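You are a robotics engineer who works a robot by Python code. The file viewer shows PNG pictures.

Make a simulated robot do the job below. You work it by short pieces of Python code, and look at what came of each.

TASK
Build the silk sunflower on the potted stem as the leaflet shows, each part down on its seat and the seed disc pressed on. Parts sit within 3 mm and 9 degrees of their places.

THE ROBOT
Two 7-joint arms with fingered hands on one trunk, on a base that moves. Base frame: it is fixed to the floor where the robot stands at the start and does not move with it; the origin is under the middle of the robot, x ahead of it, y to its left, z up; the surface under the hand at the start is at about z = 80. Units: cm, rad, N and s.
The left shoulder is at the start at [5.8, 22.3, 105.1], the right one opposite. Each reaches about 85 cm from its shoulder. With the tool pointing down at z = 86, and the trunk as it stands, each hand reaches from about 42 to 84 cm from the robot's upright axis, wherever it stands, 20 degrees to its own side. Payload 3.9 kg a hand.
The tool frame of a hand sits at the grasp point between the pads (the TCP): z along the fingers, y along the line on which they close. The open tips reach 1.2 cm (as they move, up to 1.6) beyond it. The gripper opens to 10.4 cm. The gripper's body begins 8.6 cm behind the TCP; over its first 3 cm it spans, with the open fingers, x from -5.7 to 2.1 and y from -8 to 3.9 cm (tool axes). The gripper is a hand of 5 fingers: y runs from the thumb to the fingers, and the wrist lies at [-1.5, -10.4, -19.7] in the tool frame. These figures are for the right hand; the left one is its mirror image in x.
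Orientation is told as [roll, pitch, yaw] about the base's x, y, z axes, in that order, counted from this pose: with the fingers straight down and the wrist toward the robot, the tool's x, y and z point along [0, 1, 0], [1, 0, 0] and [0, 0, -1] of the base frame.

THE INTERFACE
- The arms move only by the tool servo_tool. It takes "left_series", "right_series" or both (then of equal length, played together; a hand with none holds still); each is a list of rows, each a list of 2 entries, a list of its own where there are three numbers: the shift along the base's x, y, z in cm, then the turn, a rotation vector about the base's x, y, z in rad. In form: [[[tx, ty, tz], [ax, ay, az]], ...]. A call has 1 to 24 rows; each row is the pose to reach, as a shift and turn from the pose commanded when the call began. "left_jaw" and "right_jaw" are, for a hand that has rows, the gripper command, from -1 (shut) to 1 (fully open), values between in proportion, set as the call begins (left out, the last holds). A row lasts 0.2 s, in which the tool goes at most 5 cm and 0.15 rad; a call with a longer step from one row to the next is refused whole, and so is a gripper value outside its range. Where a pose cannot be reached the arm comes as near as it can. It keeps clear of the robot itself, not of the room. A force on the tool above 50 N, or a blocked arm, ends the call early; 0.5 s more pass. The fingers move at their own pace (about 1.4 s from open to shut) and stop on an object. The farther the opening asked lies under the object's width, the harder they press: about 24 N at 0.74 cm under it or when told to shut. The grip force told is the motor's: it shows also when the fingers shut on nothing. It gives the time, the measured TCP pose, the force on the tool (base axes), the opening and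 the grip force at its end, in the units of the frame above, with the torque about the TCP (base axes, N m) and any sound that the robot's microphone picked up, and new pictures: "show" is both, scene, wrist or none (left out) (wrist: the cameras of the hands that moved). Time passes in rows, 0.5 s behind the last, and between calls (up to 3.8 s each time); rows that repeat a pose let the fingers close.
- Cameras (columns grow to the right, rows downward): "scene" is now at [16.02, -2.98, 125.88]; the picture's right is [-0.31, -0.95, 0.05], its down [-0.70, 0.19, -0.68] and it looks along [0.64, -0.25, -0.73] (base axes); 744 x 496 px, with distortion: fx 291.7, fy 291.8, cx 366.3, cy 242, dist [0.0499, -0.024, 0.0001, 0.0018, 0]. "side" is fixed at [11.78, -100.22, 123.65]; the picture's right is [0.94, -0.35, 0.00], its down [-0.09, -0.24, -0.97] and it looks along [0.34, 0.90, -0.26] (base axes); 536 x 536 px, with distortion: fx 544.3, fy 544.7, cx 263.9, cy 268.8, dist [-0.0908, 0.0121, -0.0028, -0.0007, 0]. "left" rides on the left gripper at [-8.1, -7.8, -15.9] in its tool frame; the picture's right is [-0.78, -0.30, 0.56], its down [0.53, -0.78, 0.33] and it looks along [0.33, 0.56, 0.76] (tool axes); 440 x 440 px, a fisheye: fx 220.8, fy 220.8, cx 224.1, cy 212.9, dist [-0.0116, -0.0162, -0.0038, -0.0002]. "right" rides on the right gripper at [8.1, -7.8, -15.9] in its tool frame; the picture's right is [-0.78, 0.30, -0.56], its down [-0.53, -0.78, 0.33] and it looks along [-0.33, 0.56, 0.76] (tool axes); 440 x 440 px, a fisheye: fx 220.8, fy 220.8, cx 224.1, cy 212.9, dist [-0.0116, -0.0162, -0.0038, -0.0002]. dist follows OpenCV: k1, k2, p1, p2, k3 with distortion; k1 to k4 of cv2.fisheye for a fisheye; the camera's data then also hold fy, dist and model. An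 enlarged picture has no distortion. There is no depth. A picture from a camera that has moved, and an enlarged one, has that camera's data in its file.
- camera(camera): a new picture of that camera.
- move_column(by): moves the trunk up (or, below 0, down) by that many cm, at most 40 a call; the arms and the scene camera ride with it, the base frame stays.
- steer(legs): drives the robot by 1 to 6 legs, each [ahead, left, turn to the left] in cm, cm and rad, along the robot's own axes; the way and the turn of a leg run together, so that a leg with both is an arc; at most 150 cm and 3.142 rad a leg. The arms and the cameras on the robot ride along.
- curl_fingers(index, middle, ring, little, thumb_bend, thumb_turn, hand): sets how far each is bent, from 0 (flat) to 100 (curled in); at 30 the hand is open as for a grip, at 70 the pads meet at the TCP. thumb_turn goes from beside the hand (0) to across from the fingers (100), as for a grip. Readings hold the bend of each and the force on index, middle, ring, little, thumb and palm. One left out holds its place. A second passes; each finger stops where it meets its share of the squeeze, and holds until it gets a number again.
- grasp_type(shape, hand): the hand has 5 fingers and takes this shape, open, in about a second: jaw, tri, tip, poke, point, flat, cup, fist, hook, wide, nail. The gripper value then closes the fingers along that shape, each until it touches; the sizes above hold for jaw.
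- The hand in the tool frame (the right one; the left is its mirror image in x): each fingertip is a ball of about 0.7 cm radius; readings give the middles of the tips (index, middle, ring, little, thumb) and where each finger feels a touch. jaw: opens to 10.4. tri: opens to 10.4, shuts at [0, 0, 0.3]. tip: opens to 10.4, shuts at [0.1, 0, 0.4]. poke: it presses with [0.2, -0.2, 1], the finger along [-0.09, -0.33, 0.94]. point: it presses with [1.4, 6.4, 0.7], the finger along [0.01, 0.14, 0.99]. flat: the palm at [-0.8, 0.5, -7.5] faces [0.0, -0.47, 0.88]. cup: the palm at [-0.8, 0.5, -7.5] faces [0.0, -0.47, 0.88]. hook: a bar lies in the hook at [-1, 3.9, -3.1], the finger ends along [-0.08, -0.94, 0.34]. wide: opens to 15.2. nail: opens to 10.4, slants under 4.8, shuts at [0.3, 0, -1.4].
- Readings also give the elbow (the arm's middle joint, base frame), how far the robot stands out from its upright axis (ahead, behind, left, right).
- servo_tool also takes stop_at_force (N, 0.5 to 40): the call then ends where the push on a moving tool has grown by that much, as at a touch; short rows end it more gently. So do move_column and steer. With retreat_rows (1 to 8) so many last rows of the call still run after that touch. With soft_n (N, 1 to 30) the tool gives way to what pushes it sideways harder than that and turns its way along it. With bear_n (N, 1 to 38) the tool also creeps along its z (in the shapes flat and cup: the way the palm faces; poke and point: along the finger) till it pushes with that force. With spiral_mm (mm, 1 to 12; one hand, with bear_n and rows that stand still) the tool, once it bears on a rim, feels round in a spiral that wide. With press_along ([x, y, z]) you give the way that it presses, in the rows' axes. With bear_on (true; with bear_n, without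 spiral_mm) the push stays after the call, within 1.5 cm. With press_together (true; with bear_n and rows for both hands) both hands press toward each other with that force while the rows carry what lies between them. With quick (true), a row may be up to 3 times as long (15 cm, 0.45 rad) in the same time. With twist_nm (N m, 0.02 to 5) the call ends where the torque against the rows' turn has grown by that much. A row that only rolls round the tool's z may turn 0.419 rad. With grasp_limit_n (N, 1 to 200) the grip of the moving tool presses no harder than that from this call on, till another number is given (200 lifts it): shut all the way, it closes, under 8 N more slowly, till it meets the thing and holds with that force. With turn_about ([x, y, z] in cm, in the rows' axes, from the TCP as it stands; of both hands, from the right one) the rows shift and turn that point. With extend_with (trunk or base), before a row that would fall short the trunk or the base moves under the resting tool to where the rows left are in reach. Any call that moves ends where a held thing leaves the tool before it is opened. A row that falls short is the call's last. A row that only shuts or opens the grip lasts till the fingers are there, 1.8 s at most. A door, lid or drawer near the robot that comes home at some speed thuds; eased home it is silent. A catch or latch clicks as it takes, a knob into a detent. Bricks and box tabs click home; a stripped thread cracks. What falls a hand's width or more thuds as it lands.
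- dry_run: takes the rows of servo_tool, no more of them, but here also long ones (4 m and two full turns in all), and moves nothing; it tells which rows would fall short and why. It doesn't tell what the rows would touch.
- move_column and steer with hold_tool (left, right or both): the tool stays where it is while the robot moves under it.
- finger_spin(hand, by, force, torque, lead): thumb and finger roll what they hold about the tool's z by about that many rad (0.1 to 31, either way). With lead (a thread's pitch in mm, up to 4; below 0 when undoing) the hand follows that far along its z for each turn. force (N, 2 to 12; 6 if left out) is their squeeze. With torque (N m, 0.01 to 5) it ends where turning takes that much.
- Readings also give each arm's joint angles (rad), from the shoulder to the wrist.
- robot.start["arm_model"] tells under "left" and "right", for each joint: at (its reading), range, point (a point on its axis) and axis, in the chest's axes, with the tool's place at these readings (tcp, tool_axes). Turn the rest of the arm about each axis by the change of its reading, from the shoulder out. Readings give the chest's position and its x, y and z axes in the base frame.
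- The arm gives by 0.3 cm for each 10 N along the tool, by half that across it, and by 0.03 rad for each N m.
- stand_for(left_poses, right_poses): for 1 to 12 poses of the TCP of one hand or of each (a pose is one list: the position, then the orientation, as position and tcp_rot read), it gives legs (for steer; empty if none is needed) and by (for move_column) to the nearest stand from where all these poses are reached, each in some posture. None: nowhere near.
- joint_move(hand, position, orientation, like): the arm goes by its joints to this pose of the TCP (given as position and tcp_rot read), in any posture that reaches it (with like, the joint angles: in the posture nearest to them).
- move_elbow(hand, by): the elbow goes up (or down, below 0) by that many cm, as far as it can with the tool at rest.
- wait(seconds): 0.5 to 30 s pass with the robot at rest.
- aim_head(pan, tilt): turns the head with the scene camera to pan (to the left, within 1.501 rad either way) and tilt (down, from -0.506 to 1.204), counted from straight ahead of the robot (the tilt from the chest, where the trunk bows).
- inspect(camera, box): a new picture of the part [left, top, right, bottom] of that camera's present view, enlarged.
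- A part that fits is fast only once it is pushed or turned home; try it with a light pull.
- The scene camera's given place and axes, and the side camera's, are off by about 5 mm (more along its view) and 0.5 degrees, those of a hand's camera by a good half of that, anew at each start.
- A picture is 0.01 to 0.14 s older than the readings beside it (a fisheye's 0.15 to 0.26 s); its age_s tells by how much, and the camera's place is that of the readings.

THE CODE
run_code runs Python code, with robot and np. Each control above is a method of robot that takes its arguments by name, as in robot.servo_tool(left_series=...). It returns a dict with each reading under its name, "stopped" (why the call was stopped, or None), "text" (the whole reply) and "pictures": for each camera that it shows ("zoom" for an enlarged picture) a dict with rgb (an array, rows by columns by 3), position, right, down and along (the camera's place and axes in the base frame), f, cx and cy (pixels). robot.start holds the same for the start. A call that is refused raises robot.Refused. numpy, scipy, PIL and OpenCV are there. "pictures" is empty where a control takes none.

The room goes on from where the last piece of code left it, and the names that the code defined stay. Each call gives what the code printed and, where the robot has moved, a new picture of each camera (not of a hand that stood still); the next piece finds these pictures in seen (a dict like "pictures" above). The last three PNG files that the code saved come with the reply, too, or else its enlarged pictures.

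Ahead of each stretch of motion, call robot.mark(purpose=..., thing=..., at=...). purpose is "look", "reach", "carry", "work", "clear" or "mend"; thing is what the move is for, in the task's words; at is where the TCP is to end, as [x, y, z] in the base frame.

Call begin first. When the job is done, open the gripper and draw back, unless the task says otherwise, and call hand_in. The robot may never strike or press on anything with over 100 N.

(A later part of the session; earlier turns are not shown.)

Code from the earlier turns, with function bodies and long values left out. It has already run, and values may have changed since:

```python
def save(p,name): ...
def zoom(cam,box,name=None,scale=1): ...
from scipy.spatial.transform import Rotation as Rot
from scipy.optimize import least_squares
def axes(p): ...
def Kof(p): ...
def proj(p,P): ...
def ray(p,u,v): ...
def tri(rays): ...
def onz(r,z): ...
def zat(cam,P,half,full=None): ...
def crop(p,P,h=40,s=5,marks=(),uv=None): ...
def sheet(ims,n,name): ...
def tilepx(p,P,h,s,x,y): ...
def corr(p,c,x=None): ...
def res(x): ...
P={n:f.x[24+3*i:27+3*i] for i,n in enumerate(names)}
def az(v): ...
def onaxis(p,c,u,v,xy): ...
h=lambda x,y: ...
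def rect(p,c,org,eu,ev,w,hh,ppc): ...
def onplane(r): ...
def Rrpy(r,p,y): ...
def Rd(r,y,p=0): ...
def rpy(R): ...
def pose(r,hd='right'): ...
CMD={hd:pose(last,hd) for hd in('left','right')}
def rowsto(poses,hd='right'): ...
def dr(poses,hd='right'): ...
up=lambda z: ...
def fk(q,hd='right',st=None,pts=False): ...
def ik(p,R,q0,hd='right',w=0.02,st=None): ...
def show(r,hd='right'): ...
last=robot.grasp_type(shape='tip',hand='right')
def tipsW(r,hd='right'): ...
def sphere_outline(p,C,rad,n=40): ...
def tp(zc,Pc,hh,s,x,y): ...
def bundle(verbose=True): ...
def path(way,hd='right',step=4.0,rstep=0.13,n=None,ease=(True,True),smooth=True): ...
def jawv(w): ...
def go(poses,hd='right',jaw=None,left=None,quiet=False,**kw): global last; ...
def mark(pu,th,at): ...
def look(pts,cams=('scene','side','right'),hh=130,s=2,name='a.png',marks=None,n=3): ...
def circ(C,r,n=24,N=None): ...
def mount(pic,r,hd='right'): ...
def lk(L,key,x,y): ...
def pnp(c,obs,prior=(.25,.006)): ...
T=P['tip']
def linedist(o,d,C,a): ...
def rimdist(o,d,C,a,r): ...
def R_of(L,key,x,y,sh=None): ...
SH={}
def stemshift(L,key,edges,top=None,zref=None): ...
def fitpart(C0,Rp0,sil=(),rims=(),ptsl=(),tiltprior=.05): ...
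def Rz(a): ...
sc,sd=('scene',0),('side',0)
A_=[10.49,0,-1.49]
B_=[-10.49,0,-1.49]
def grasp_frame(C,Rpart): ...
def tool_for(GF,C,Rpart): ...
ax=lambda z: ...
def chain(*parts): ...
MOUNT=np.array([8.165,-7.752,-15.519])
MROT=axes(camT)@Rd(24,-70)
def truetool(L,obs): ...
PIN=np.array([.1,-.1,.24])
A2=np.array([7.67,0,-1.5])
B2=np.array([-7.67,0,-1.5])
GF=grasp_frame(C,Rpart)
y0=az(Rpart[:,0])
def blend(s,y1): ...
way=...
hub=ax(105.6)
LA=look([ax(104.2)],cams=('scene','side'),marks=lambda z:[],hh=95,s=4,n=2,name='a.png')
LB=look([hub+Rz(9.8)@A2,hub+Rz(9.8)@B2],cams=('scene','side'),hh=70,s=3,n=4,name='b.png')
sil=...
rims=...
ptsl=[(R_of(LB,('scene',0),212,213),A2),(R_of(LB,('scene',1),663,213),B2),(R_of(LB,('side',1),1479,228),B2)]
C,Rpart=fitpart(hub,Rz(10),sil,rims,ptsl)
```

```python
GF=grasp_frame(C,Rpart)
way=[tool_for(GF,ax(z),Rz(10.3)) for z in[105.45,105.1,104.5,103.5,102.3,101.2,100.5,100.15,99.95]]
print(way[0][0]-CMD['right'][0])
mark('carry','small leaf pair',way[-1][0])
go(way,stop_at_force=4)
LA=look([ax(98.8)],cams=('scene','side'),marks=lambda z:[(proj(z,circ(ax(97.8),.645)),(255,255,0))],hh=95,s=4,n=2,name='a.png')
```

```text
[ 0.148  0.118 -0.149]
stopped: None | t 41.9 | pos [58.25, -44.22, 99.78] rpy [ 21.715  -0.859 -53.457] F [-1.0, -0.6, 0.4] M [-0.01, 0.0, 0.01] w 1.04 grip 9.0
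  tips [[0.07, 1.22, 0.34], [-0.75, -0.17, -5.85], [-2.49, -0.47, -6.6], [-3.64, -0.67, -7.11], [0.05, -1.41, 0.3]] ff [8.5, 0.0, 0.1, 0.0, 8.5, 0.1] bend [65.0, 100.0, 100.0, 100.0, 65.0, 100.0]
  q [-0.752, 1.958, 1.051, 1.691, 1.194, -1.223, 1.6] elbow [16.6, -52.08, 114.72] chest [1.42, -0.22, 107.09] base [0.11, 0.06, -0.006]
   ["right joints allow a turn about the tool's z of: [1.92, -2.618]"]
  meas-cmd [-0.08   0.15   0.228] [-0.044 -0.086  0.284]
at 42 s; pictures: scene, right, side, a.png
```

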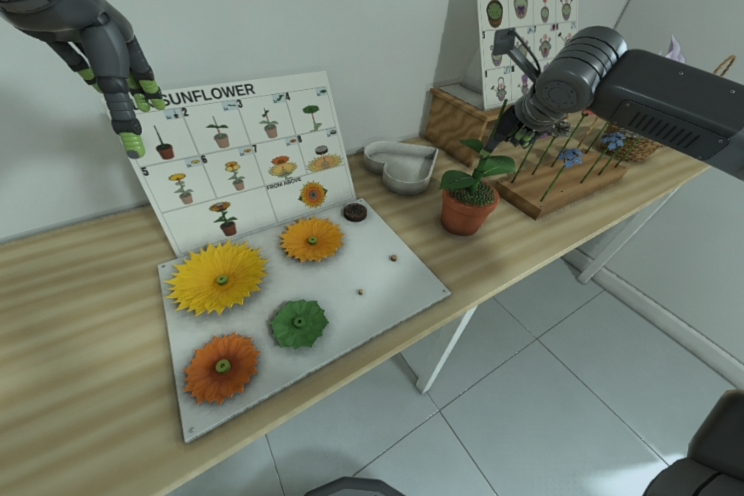

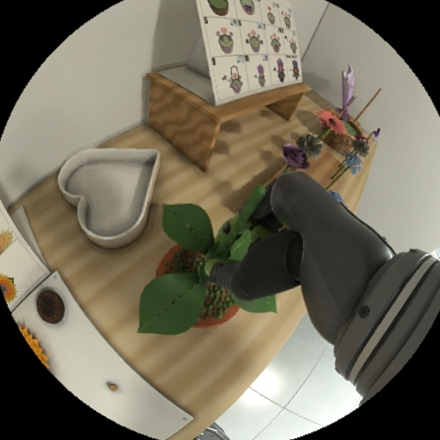

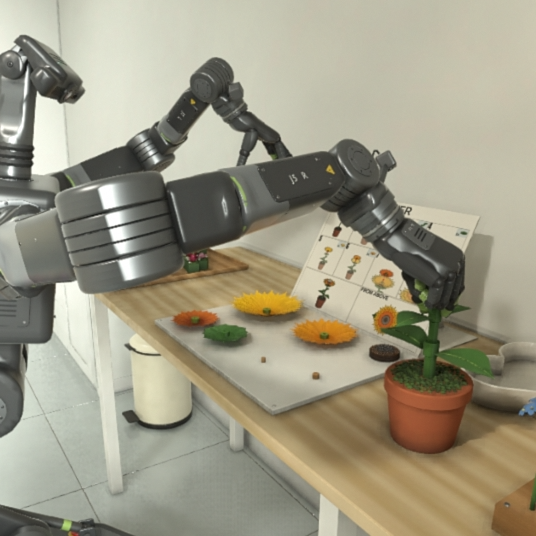

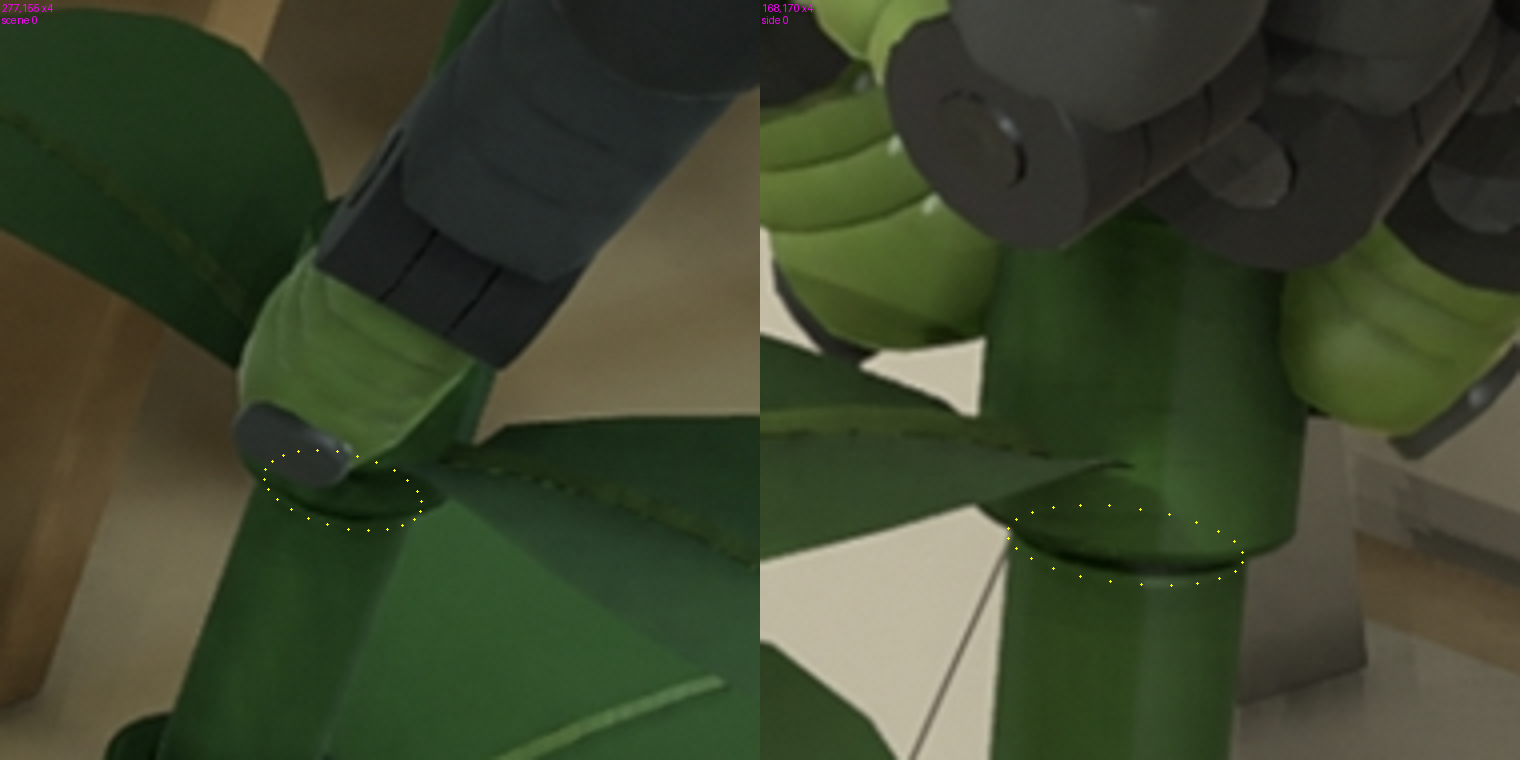

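```python
p0,Rc=CMD['right']; ex=Rc[:,0]*[1,1,0]; ex/=np.linalg.norm(ex)
Rg=Rd(12,15); G=P['cal']+up(-.05)-Rg@PIN
wayA=chain([(p0,Rc),(p0-.1*ex+up(1),Rc),(p0-.4*ex+up(3.5),Rc)],lambda:path([(p0-.6*ex+up(8),Rd(21,-49)),(p0-.4*ex+up(12.7),Rd(19,-40))],step=4.6,ease=(False,True)))
sv=CMD['right']; CMD['right']=wayA[-1]
wayB=path([(p0+[-4,7,12.6],Rd(17,-30)),(np.array([46,-16,101]),Rd(13,0)),(G+[.3,-.8,8],Rd(12,13)),(G+up(2.4),Rg)],step=4.6); CMD['right']=sv
print(len(wayA),len(wayB))
print(robot.dry_run(right_series=rowsto(wayA+wayB+[(G,Rg),(G+up(12),Rg),(T+up(3),Rd(12,-18)),(T+up(-4),Rd(12,-18))]))['text'])
```

```text
6 14
every row is in reach
right fingertips at the last pose, as now bent (base frame): [[59.3, -44.2, 104.9], [57.3, -45.8, 110.9], [56.4, -47.4, 111.1], [55.9, -48.6, 111.5], [56.8, -43.5, 105.0]]
at 42 s; pictures: scene, side
```

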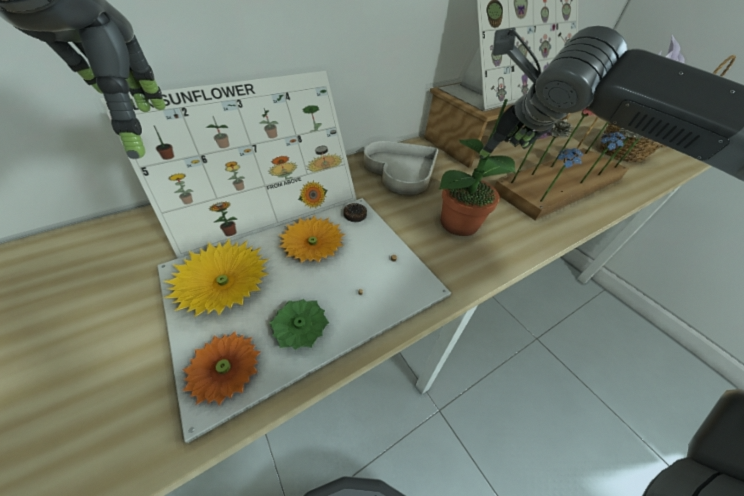

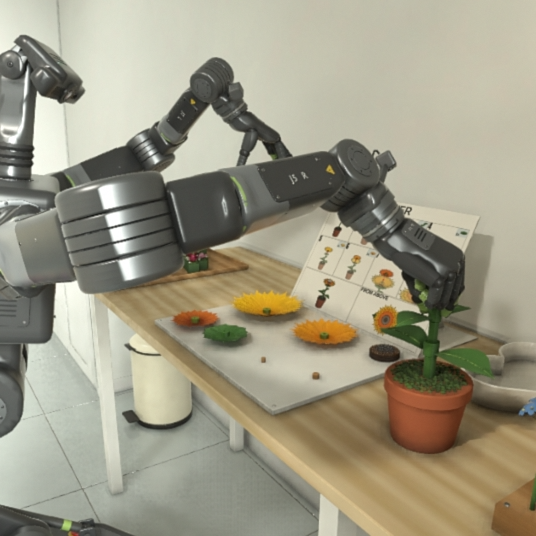

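```python
mark('clear','small leaf pair',wayA[-1][0]); go(wayA,jaw=jawv(2.7))
mark('reach','calyx',G); go(wayB)
tw=tipsW(last); print(tw[[0,4]],tw[[0,4]].mean(0))
pts=['cal','amb','yel','org','s4','s1']
LK2=look([P[k] for k in pts],cams=('right',),hh=100,s=2,n=3,name='a.png')
LK=look([P['cal']+up(1)],cams=('side','right','scene'),marks=lambda z:[(proj(z,circ(P['cal'],.89)),(255,0,0)),(sphere_outline(z,tw[0],.7),(255,255,0)),(sphere_outline(z,tw[4],.78),(255,255,0))],hh=170,n=2,name='b.png')
LB=look([ax(100)+Rz(10)@A2,ax(100)+Rz(10)@B2,ax(99),ax(95)+Rz(99.8)@A_,ax(95)+Rz(99.8)@B_],cams=('scene','side'),hh=55,s=3,n=5,name='c.png')
```

```text
stopped: None | t 45.2 | pos [57.93, -44.59, 112.31] rpy [ 18.908  -0.229 -40.164] F [-0.8, 0.6, -1.4] M [-0.04, -0.01, 0.01] w 2.68 grip 0.0
  tips [[-0.01, 2.12, 0.39], [-0.85, -0.43, -4.77], [-2.6, -0.7, -5.49], [-3.58, -0.79, -6.06], [-0.01, -2.22, 0.32]] ff [0.1, 0.1, 0.0, 0.1, 0.0, 0.0] bend [58.0, 93.0, 95.0, 96.0, 60.0, 100.0]
  q [-0.579, 2.075, 1.148, 1.395, 1.503, -1.353, 1.084] elbow [17.52, -49.86, 118.5] chest [1.47, -0.1, 106.89] base [0.11, 0.06, -0.006]
   ["right joints allow a turn about the tool's z of: [1.222, -1.92]"]
  meas-cmd [-0.078  0.019  0.058] [-0.218 -0.116 -0.165]
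stopped: None | t 49.2 | pos [41.14, -2.17, 85.76] rpy [11.918  0.057 14.84 ] F [0.5, 0.6, 0.5] M [-0.01, -0.01, 0.03] w 2.68 grip 0.1
  tips [[-0.01, 2.12, 0.39], [-0.85, -0.43, -4.77], [-2.6, -0.7, -5.49], [-3.58, -0.79, -6.06], [-0.01, -2.22, 0.32]] ff [0.0, 0.0, 0.0, 0.0, 0.0, 0.0] bend [58.0, 93.0, 95.0, 96.0, 60.0, 100.0]
  q [-1.094, 2.559, 1.178, 2.297, 0.927, -1.033, 1.773] elbow [32.26, -38.53, 114.58] chest [1.52, 0.08, 106.77] base [0.11, 0.06, -0.006]
   ["right joints allow a turn about the tool's z of: [0.0, -0.698]"]
  meas-cmd [-0.194  0.023 -0.015] [-0.094  0.034 -0.16 ]
[[43.171 -1.559 85.374]
 [38.979 -2.684 85.447]] [41.075 -2.121 85.411]
at 49 s; pictures: scene, right, side, a.png, b.png, c.png
```

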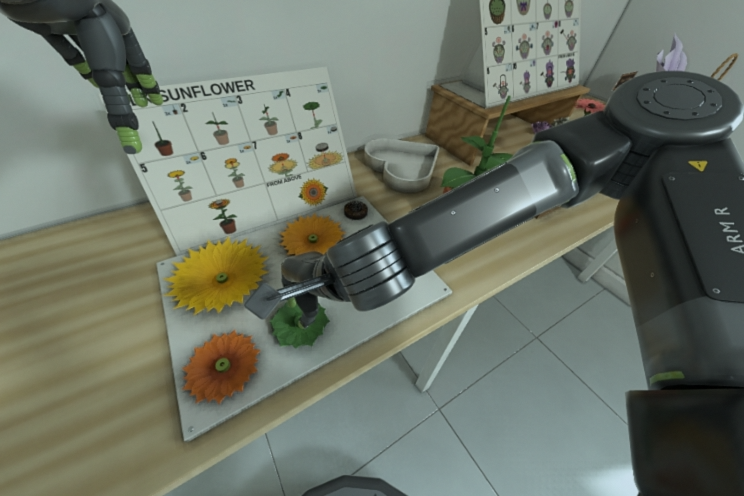

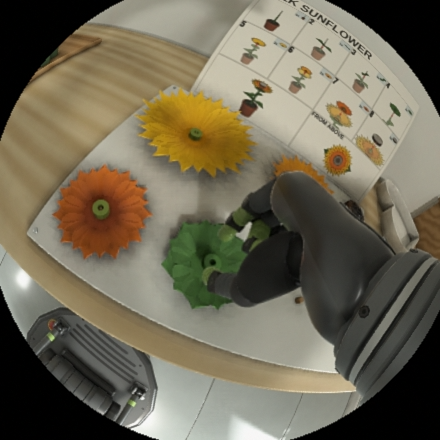

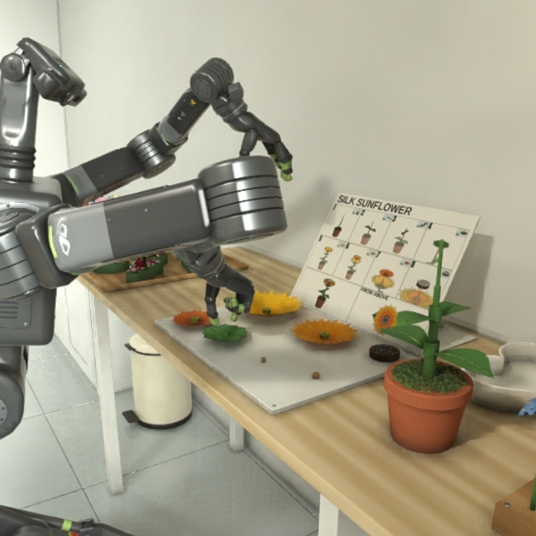

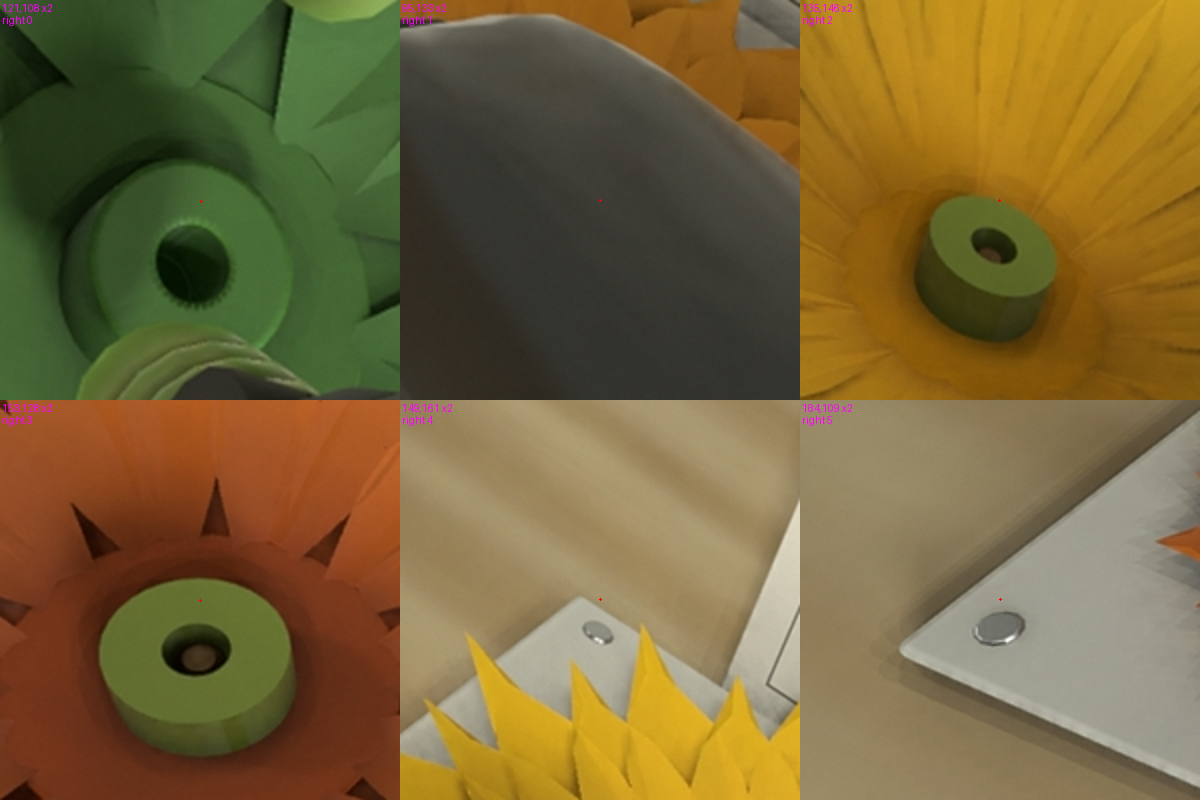

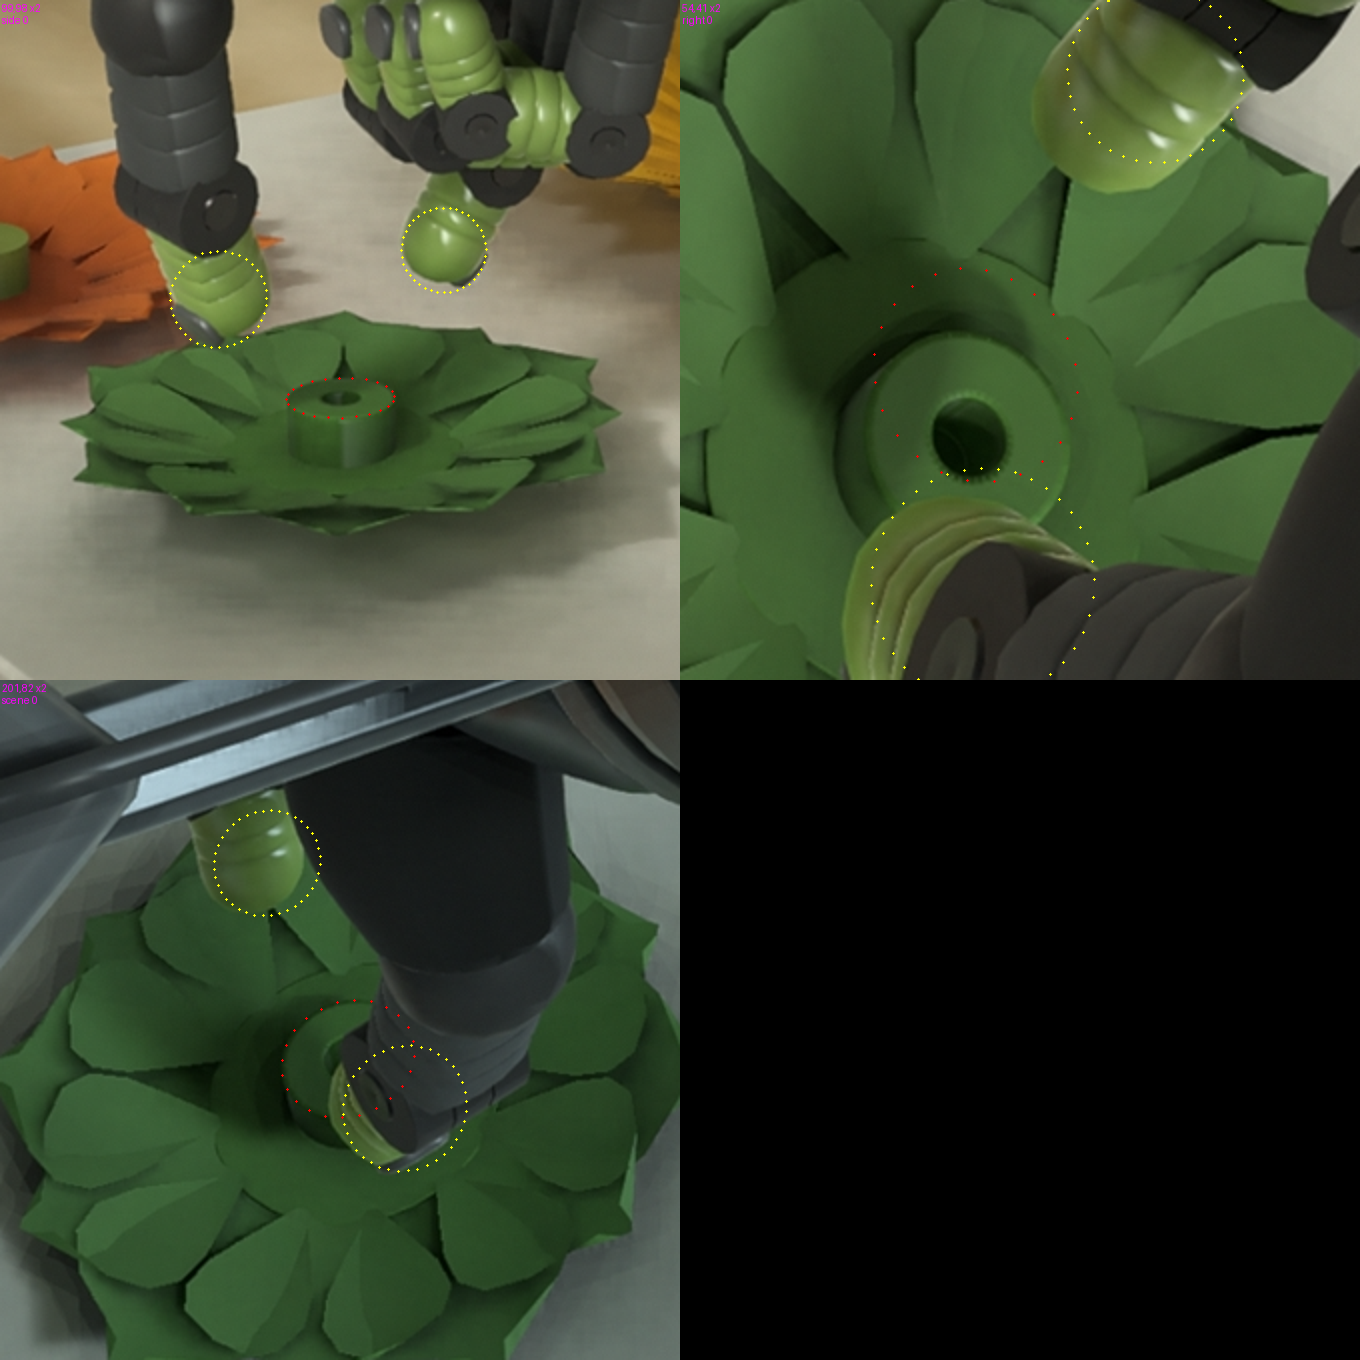

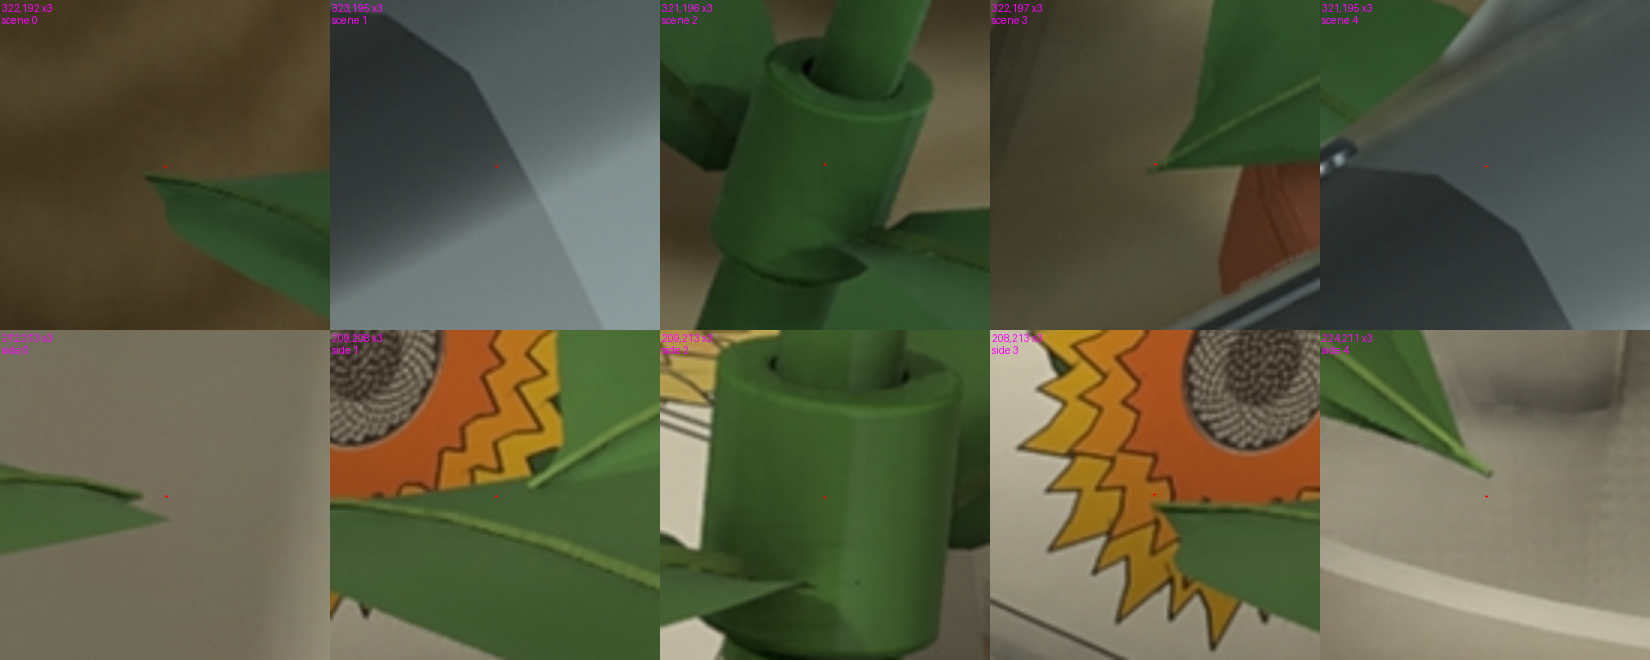

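```python
SH.clear()
Xa,e1=tri([R_of(LB,('scene',0),144,177),R_of(LB,('side',0),142,496)]); print('L2 yaw',az(Xa-T),Xa,e1)
def truetool(obs):
    pc,Rc=CMD['right']
    def cam(x,z):
        R=Rot.from_rotvec(x[3:]).as_matrix()@Rc; q=dict(z); q['position']=pc+x[:3]+R@MOUNT; q['right'],q['down'],q['along']=MROT@R.T; return q
    def f(x):
        out=[]
        for X,(z,uv) in obs:
            o,d=ray(cam(x,z),*uv); out+=list(np.cross(X-o,d)/.025)
        return np.r_[out,x[:3]/.2,x[3:]/.005]
    s=least_squares(f,np.zeros(6),loss='soft_l1',f_scale=2); x=s.x
    print('true-cmd',x[:3],np.degrees(x[3:]),'res',np.linalg.norm(s.fun[:-6].reshape(-1,3),axis=1)*.025)
    return pc+x[:3],Rot.from_rotvec(x[3:]).as_matrix()@Rc,(lambda z:cam(x,z))
px={0:(193,264),2:(994,246),3:(197,649),4:(598,631),5:(999,628)}
pt,Rt,camf=truetool([(P[pts[j]],lk(LK2,('right',j),*px[j])) for j in px])
print('pinch',pt+Rt@PIN,'need',P['cal']-(pt+Rt@PIN))
zr=camf(LK['right',0][0]); zs_=LK['side',0][1]; zc_=LK['scene',0][1]
def rr(L,key,x,y,z=None):
    z0,uv=lk(L,key,x,y); return ray(z if z is not None else L[key][1],*uv)
Xi,e=tri([rr(LK,('side',0),443,247),rr(LK,('right',0),1113,113,zr),rr(LK,('scene',0),252,864)]); print('index',Xi,e,Rt.T@(Xi-pt))
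Xt,e=tri([rr(LK,('side',0),224,296),rr(LK,('right',0),946,600,zr),rr(LK,('scene',0),390,1107)]); print('thumb',Xt,e,Rt.T@(Xt-pt))
print('mid',(Xi+Xt)/2,P['cal']-(Xi+Xt)/2)
```

```text
L2 yaw 11.987203478098433 [ 65.771 -42.441  98.405] [0.007, 0.007]
true-cmd [0.    0.305 0.094] [ 0.25  -0.061 -0.242] res [0.009 0.004 0.006 0.003 0.01 ]
pinch [41.2   -1.77  85.655] need [-0.001 -0.307 -2.444]
index [43.239 -1.285 85.316] [0.011, 0.072, 0.073] [-0.023  1.995  0.565]
thumb [39.155 -2.403 85.358] [0.023, 0.098, 0.107] [-0.051 -2.24   0.507]
mid [41.197 -1.844 85.337] [ 0.002 -0.232 -2.126]
at 49 s; pictures: none, as the robot has not moved
```

```python
def touches(r): return [l for l in r['text'].split('\n') if 'right_touch' in l or 'right_mean' in l]
p0,Rg=CMD['right']; dG=np.array([0,-.27,-2.2]); G=p0+dG
go([(p0+dG*[.8,.8,.3],Rg),(p0+dG*[1,1,.65],Rg),(G+up(.3),Rg),(G+up(.1),Rg),(G,Rg)],jaw=jawv(2.25),stop_at_force=2.5); print(touches(last))
LK=look([P['cal']],cams=('side','right'),marks=lambda z:[],hh=130,s=3,n=2,name='b.png')
```

```text
stopped: None | t 50.8 | pos [41.22, -2.42, 83.66] rpy [11.918 -0.057 14.84 ] F [0.0, 0.3, 0.6] M [0.03, -0.04, -0.03] w 1.98 grip 0.0
  tips [[-0.03, 1.83, 0.5], [-0.85, -0.43, -4.77], [-2.6, -0.7, -5.49], [-3.54, -0.79, -6.15], [-0.02, -1.92, 0.24]] ff [0.6, 0.1, 0.0, 0.1, 0.5, 0.1] bend [60.0, 93.0, 95.0, 96.0, 62.0, 100.0]
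  q [-1.141, 2.555, 1.145, 2.293, 0.845, -1.023, 1.798] elbow [32.9, -38.96, 113.41] chest [1.52, 0.09, 106.77] base [0.11, 0.06, -0.006]
   ["right joints allow a turn about the tool's z of: [0.0, -0.698]"]
  meas-cmd [-0.114  0.043  0.085] [-0.065 -0.077 -0.16 ]
['right_touch: [[-0.56, 2.04, 1.24], -, -, -, [-0.57, -2.07, 1.1]]']
at 51 s; pictures: scene, right, side, b.png
```

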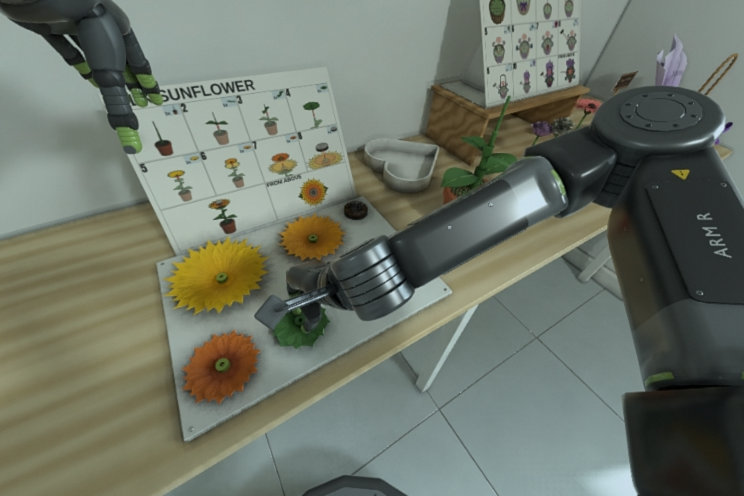

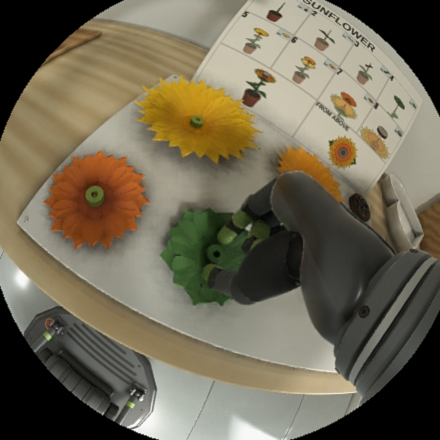

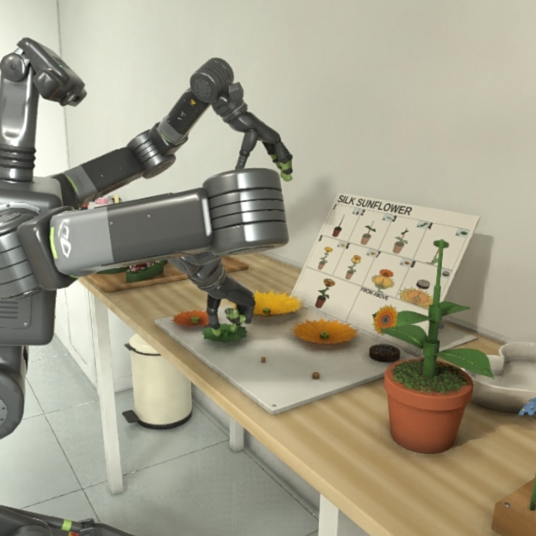

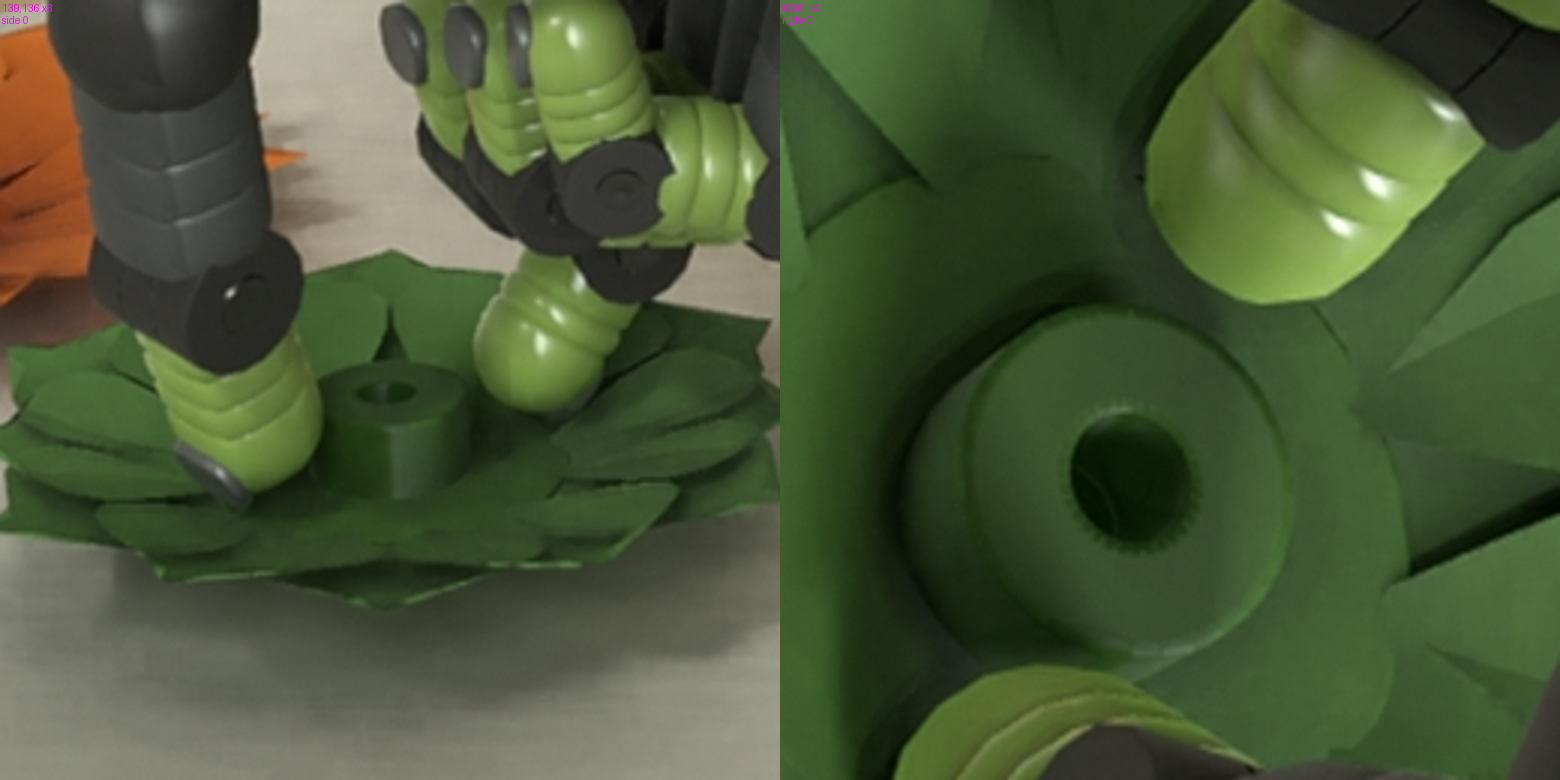

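```python
G=G+up(-.04)
go([(G,Rg)],jaw=-1,grasp_limit_n=9); print(touches(last))
LK=look([P['cal']],cams=('side','right'),marks=lambda z:[],hh=130,s=3,n=2,name='b.png')
```

```text
stopped: None | t 52.5 | pos [41.21, -2.43, 83.64] rpy [11.918  0.057 14.954] F [-1.2, -0.6, 0.8] M [0.02, 0.02, -0.01] w 1.18 grip 4.8
  tips [[0.22, 1.28, 0.4], [-0.72, -0.38, -5.19], [-2.52, -0.63, -6.05], [-3.52, -0.81, -6.67], [-0.02, -1.23, 0.29]] ff [4.3, 0.1, 0.0, 0.0, 4.7, 0.0] bend [65.0, 96.0, 99.0, 99.0, 66.0, 100.0]
  q [-1.141, 2.555, 1.143, 2.293, 0.845, -1.023, 1.796] elbow [32.9, -38.96, 113.41] chest [1.51, 0.08, 106.77] base [0.11, 0.06, -0.006]
   ["right joints allow a turn about the tool's z of: [0.0, -0.698]"]
  meas-cmd [-0.124  0.033  0.105] [-0.094  0.034 -0.046]
['right_touch: [[0.19, 0.76, 0.58], -, -, -, [0.07, -0.8, 0.56]]']
at 53 s; pictures: scene, right, side, b.png
```

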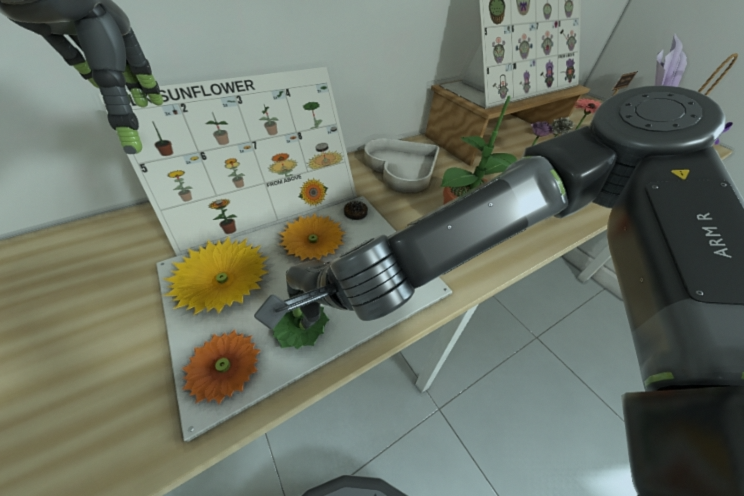

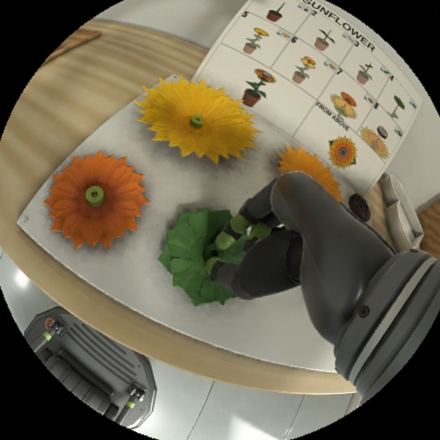

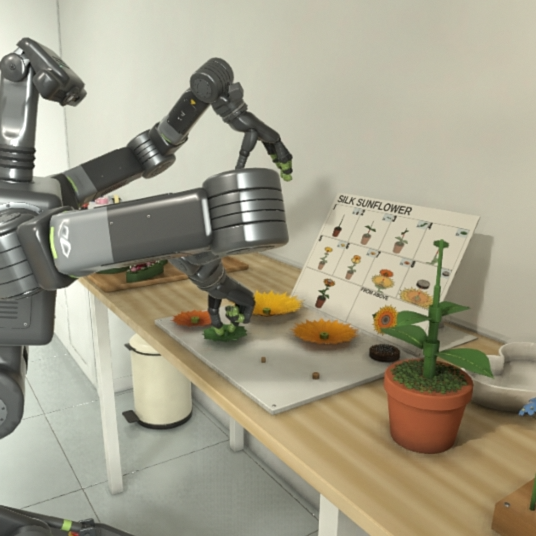

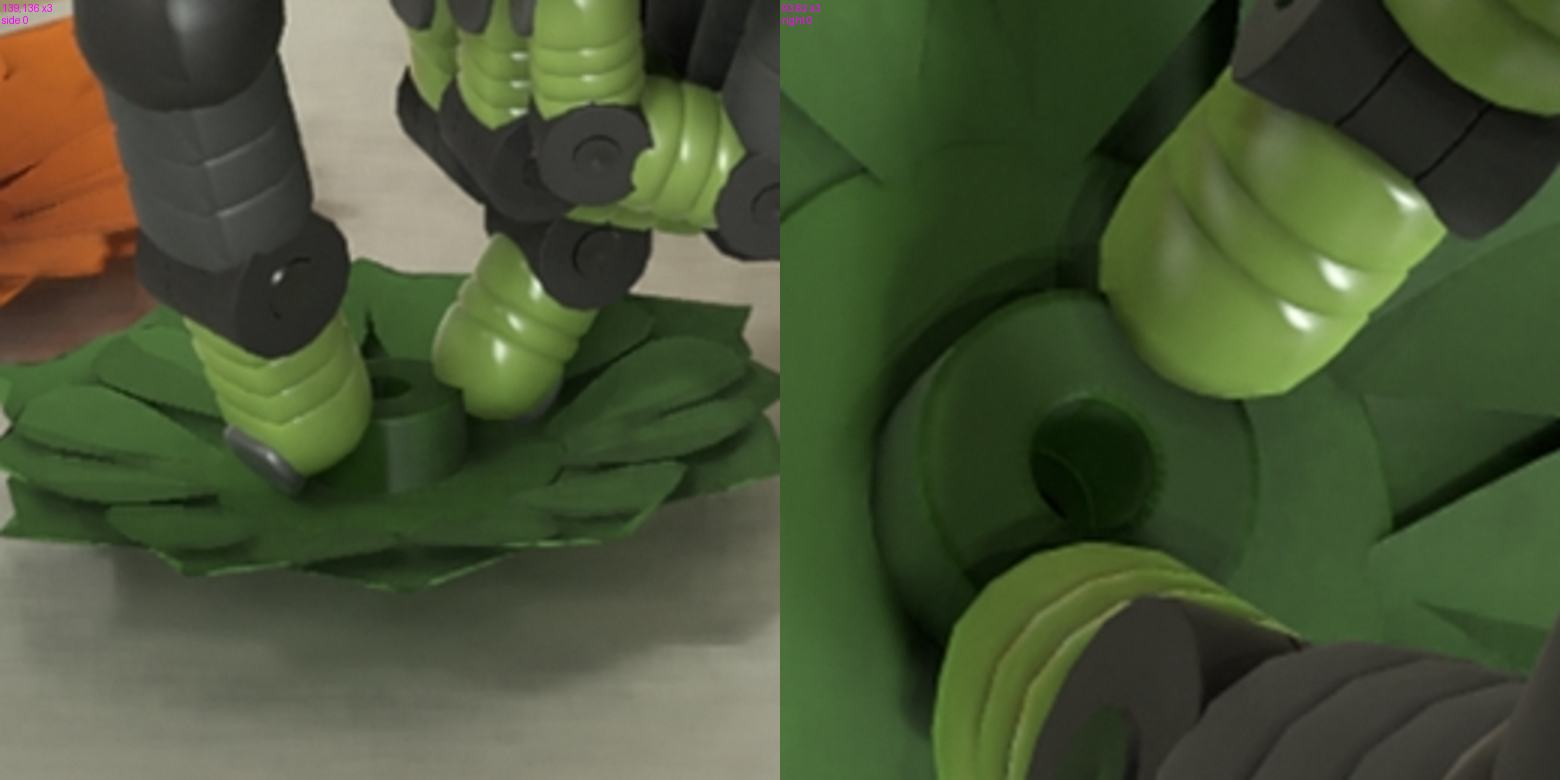

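```python
mark('mend','calyx',G+up(-.25))
go([(G,Rg),(G+up(-.12),Rg),(G+up(-.25),Rg)],jaw=jawv(1.9),stop_at_force=6); print(touches(last))
G=CMD['right'][0]
go([(G,Rg)],jaw=-1,grasp_limit_n=9); print(touches(last))
LK=look([P['cal']],cams=('side','right'),marks=lambda z:[],hh=130,s=3,n=2,name='b.png')
```

```text
stopped: None | t 54.3 | pos [41.23, -2.3, 83.54] rpy [11.918  0.057 14.954] F [-0.7, 0.2, 3.5] M [-0.01, 0.06, 0.02] w 1.75 grip 0.1
  tips [[0.08, 1.54, 0.48], [-0.75, -0.33, -5.26], [-2.43, -0.74, -6.0], [-3.52, -0.81, -6.67], [0.01, -1.68, 0.2]] ff [1.6, 0.0, 0.1, 0.0, 2.3, 0.0] bend [63.0, 97.0, 98.0, 99.0, 63.0, 100.0]
  q [-1.145, 2.557, 1.141, 2.292, 0.84, -1.023, 1.799] elbow [32.9, -38.89, 113.17] chest [1.49, 0.08, 106.78] base [0.11, 0.06, -0.006]
   ["right joints allow a turn about the tool's z of: [0.0, -0.698]"]
  meas-cmd [-0.104  0.163  0.255] [-0.094  0.034 -0.046]
['right_touch: [[-0.08, 1.57, 0.99], -, -, -, [-0.56, -1.79, 1.03]]']
stopped: None | t 55.2 | pos [41.23, -2.23, 83.52] rpy [11.918  0.057 14.954] F [-1.1, -0.5, 0.6] M [-0.02, -0.01, 0.02] w 1.58 grip 5.0
  tips [[0.11, 1.29, 0.28], [-0.88, -0.41, -5.08], [-2.51, -0.73, -5.78], [-3.57, -0.83, -6.51], [-0.09, -1.41, 0.4]] ff [6.7, 0.1, 0.0, 0.0, 7.4, 0.0] bend [66.0, 95.0, 97.0, 98.0, 65.0, 100.0]
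  q [-1.147, 2.557, 1.141, 2.292, 0.838, -1.023, 1.799] elbow [32.9, -38.89, 113.17] chest [1.52, 0.08, 106.77] base [0.11, 0.06, -0.006]
   ["right joints allow a turn about the tool's z of: [0.0, -0.698]"]
  meas-cmd [-0.104  0.233  0.235] [-0.094  0.034 -0.046]
['right_mean force: [-0.18, -0.65, 3.12]', 'right_touch: [[0.12, 0.79, 0.31], -, -, -, [0.25, -0.89, 0.43]]']
at 55 s; pictures: scene, right, side, b.png
```

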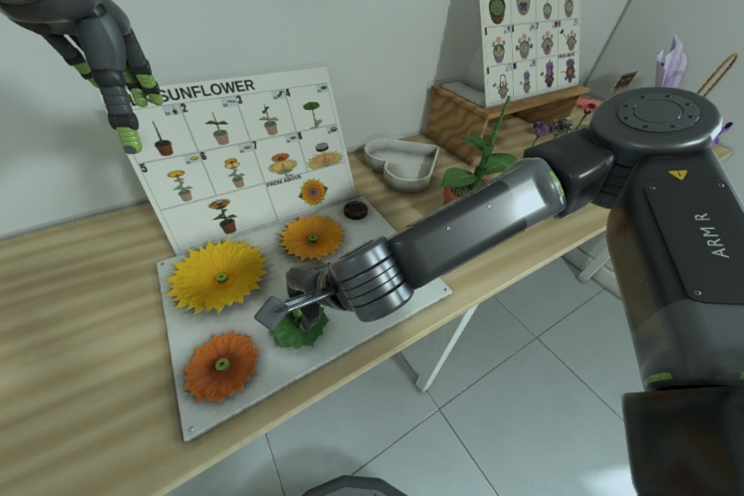

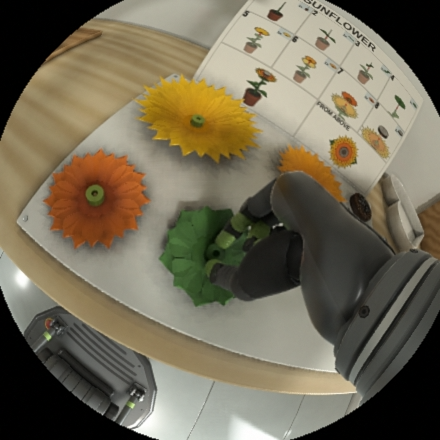

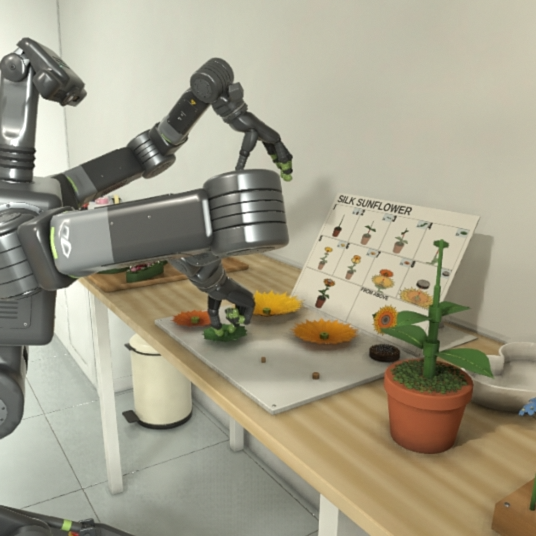

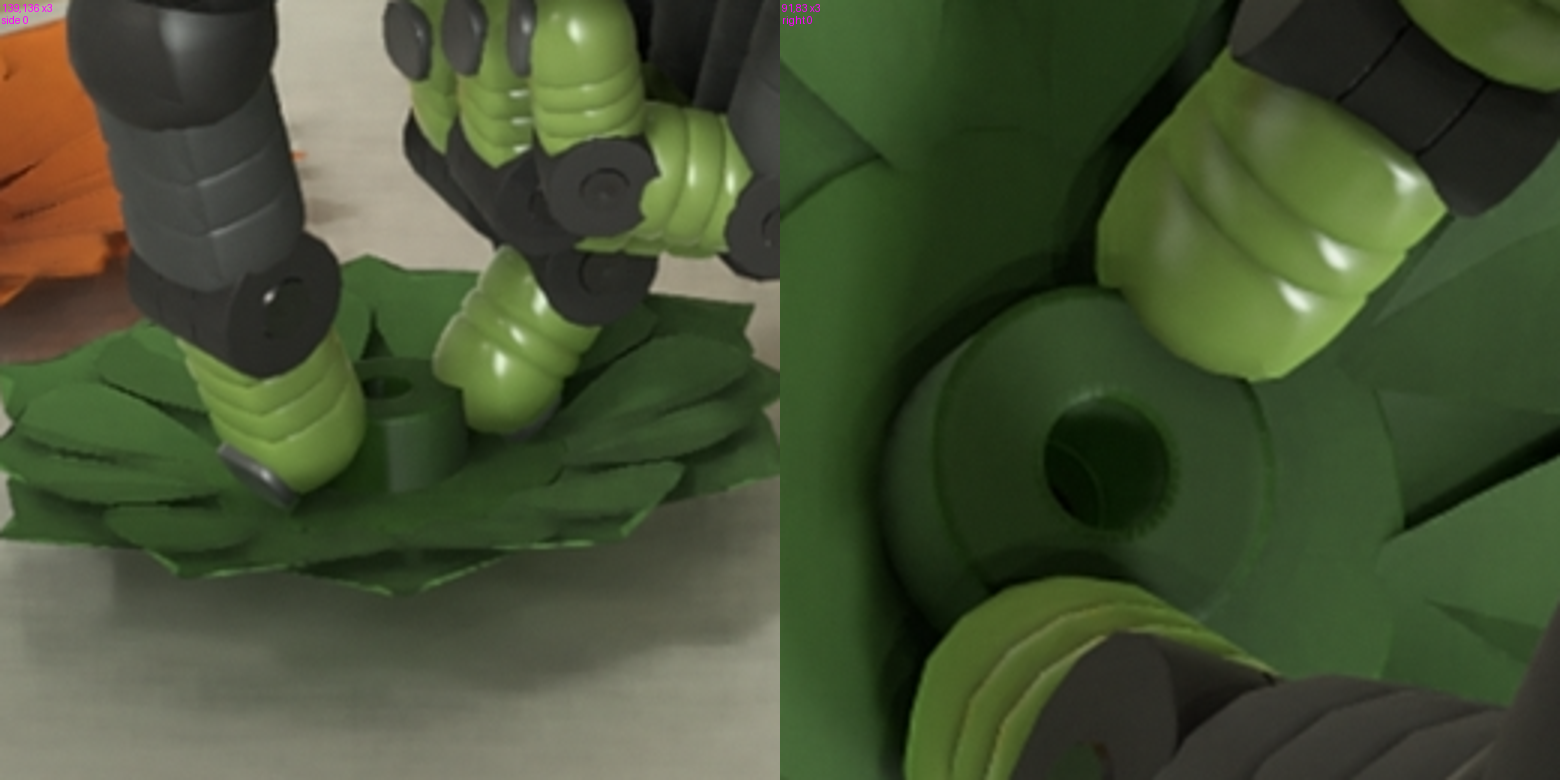

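```python
def carry(G,Rg,Rp,hgt,HUB,via,bias=np.array([0,.2,.1]),gap=.7):
    H=T+up(gap+hgt)-Rp@HUB-bias
    def mid(s): return Rot.from_rotvec(s*Rot.from_matrix(Rp@Rg.T).as_rotvec()).as_matrix()@Rg
    d=(G-H)*[1,1,0]; d/=np.linalg.norm(d)
    way=chain([(G+up(.4),Rg),(G+up(1.2),Rg),(G+up(2.6),Rg)],lambda:path([(G-.6*d+up(8),mid(.08)),(np.array(via),mid(.5)),(H+12*d+up(1.2),mid(.85)),(H+1.6*d+up(.5),mid(.99)),(H,Rp)],step=4.6,ease=(False,True)))
    return way,H
HUB=PIN+Rg.T@up(.2)
Rp=Rd(12,-21)
way,H=carry(G,Rg,Rp,2.15,HUB,[47,-17,104])
print(len(way)); t=robot.dry_run(right_series=rowsto(way))['text']; print(t)
if t.startswith('every'):
    mark('carry','calyx',H+up(-7)); go(way); print(touches(last))
    hub=T+up(2.85)
    LA=look([T+up(1.6)],cams=('scene','side'),marks=lambda z:[],hh=260,s=2,n=2,name='a.png')
    LB=look([T+up(1.3)],cams=('scene','side'),marks=lambda z:[],hh=95,s=4,n=2,name='b.png')
    LC=look([hub],cams=('right',),marks=lambda z:[],hh=200,s=2,n=1,name='c.png')
```

```text
17
every row is in reach
right fingertips at the last pose, as now bent (base frame): [[59.4, -44.7, 111.8], [57.1, -46.0, 116.8], [56.1, -47.5, 117.3], [55.6, -48.6, 117.7], [56.8, -43.8, 111.8]]
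stopped: stopped in row 17 (right hand): the held thing left the tool; the commanded pose is now the measured one | t 59.5 | pos [58.06, -44.53, 112.15] rpy [ 11.975  -0.229 -20.913] F [-0.4, -0.6, -0.1] M [0.01, 0.01, 0.02] w 0.01 grip 0.0
  tips [[0.16, 0.86, 0.36], [-0.92, -0.37, -4.7], [-2.52, -0.69, -5.66], [-3.59, -0.92, -6.22], [0.02, -0.79, 0.21]] ff [0.0, 0.0, 0.0, 0.0, 0.0, 0.1] bend [68.0, 93.0, 95.0, 97.0, 71.0, 100.0]
  q [-0.658, 2.101, 1.23, 1.262, 1.634, -1.342, 0.625] elbow [18.92, -49.61, 118.41] chest [1.53, -0.15, 106.85] base [0.11, 0.06, -0.006]
   ["right joints allow a turn about the tool's z of: [1.396, -1.222]", 'heard: thud', 'stopped in row 17 (right hand): the held thing left the tool; the commanded pose is now the measured one']
  meas-cmd [0. 0. 0.] [0. 0. 0.]
[]
at 62 s; pictures: scene, right, side, b.png, c.png
```

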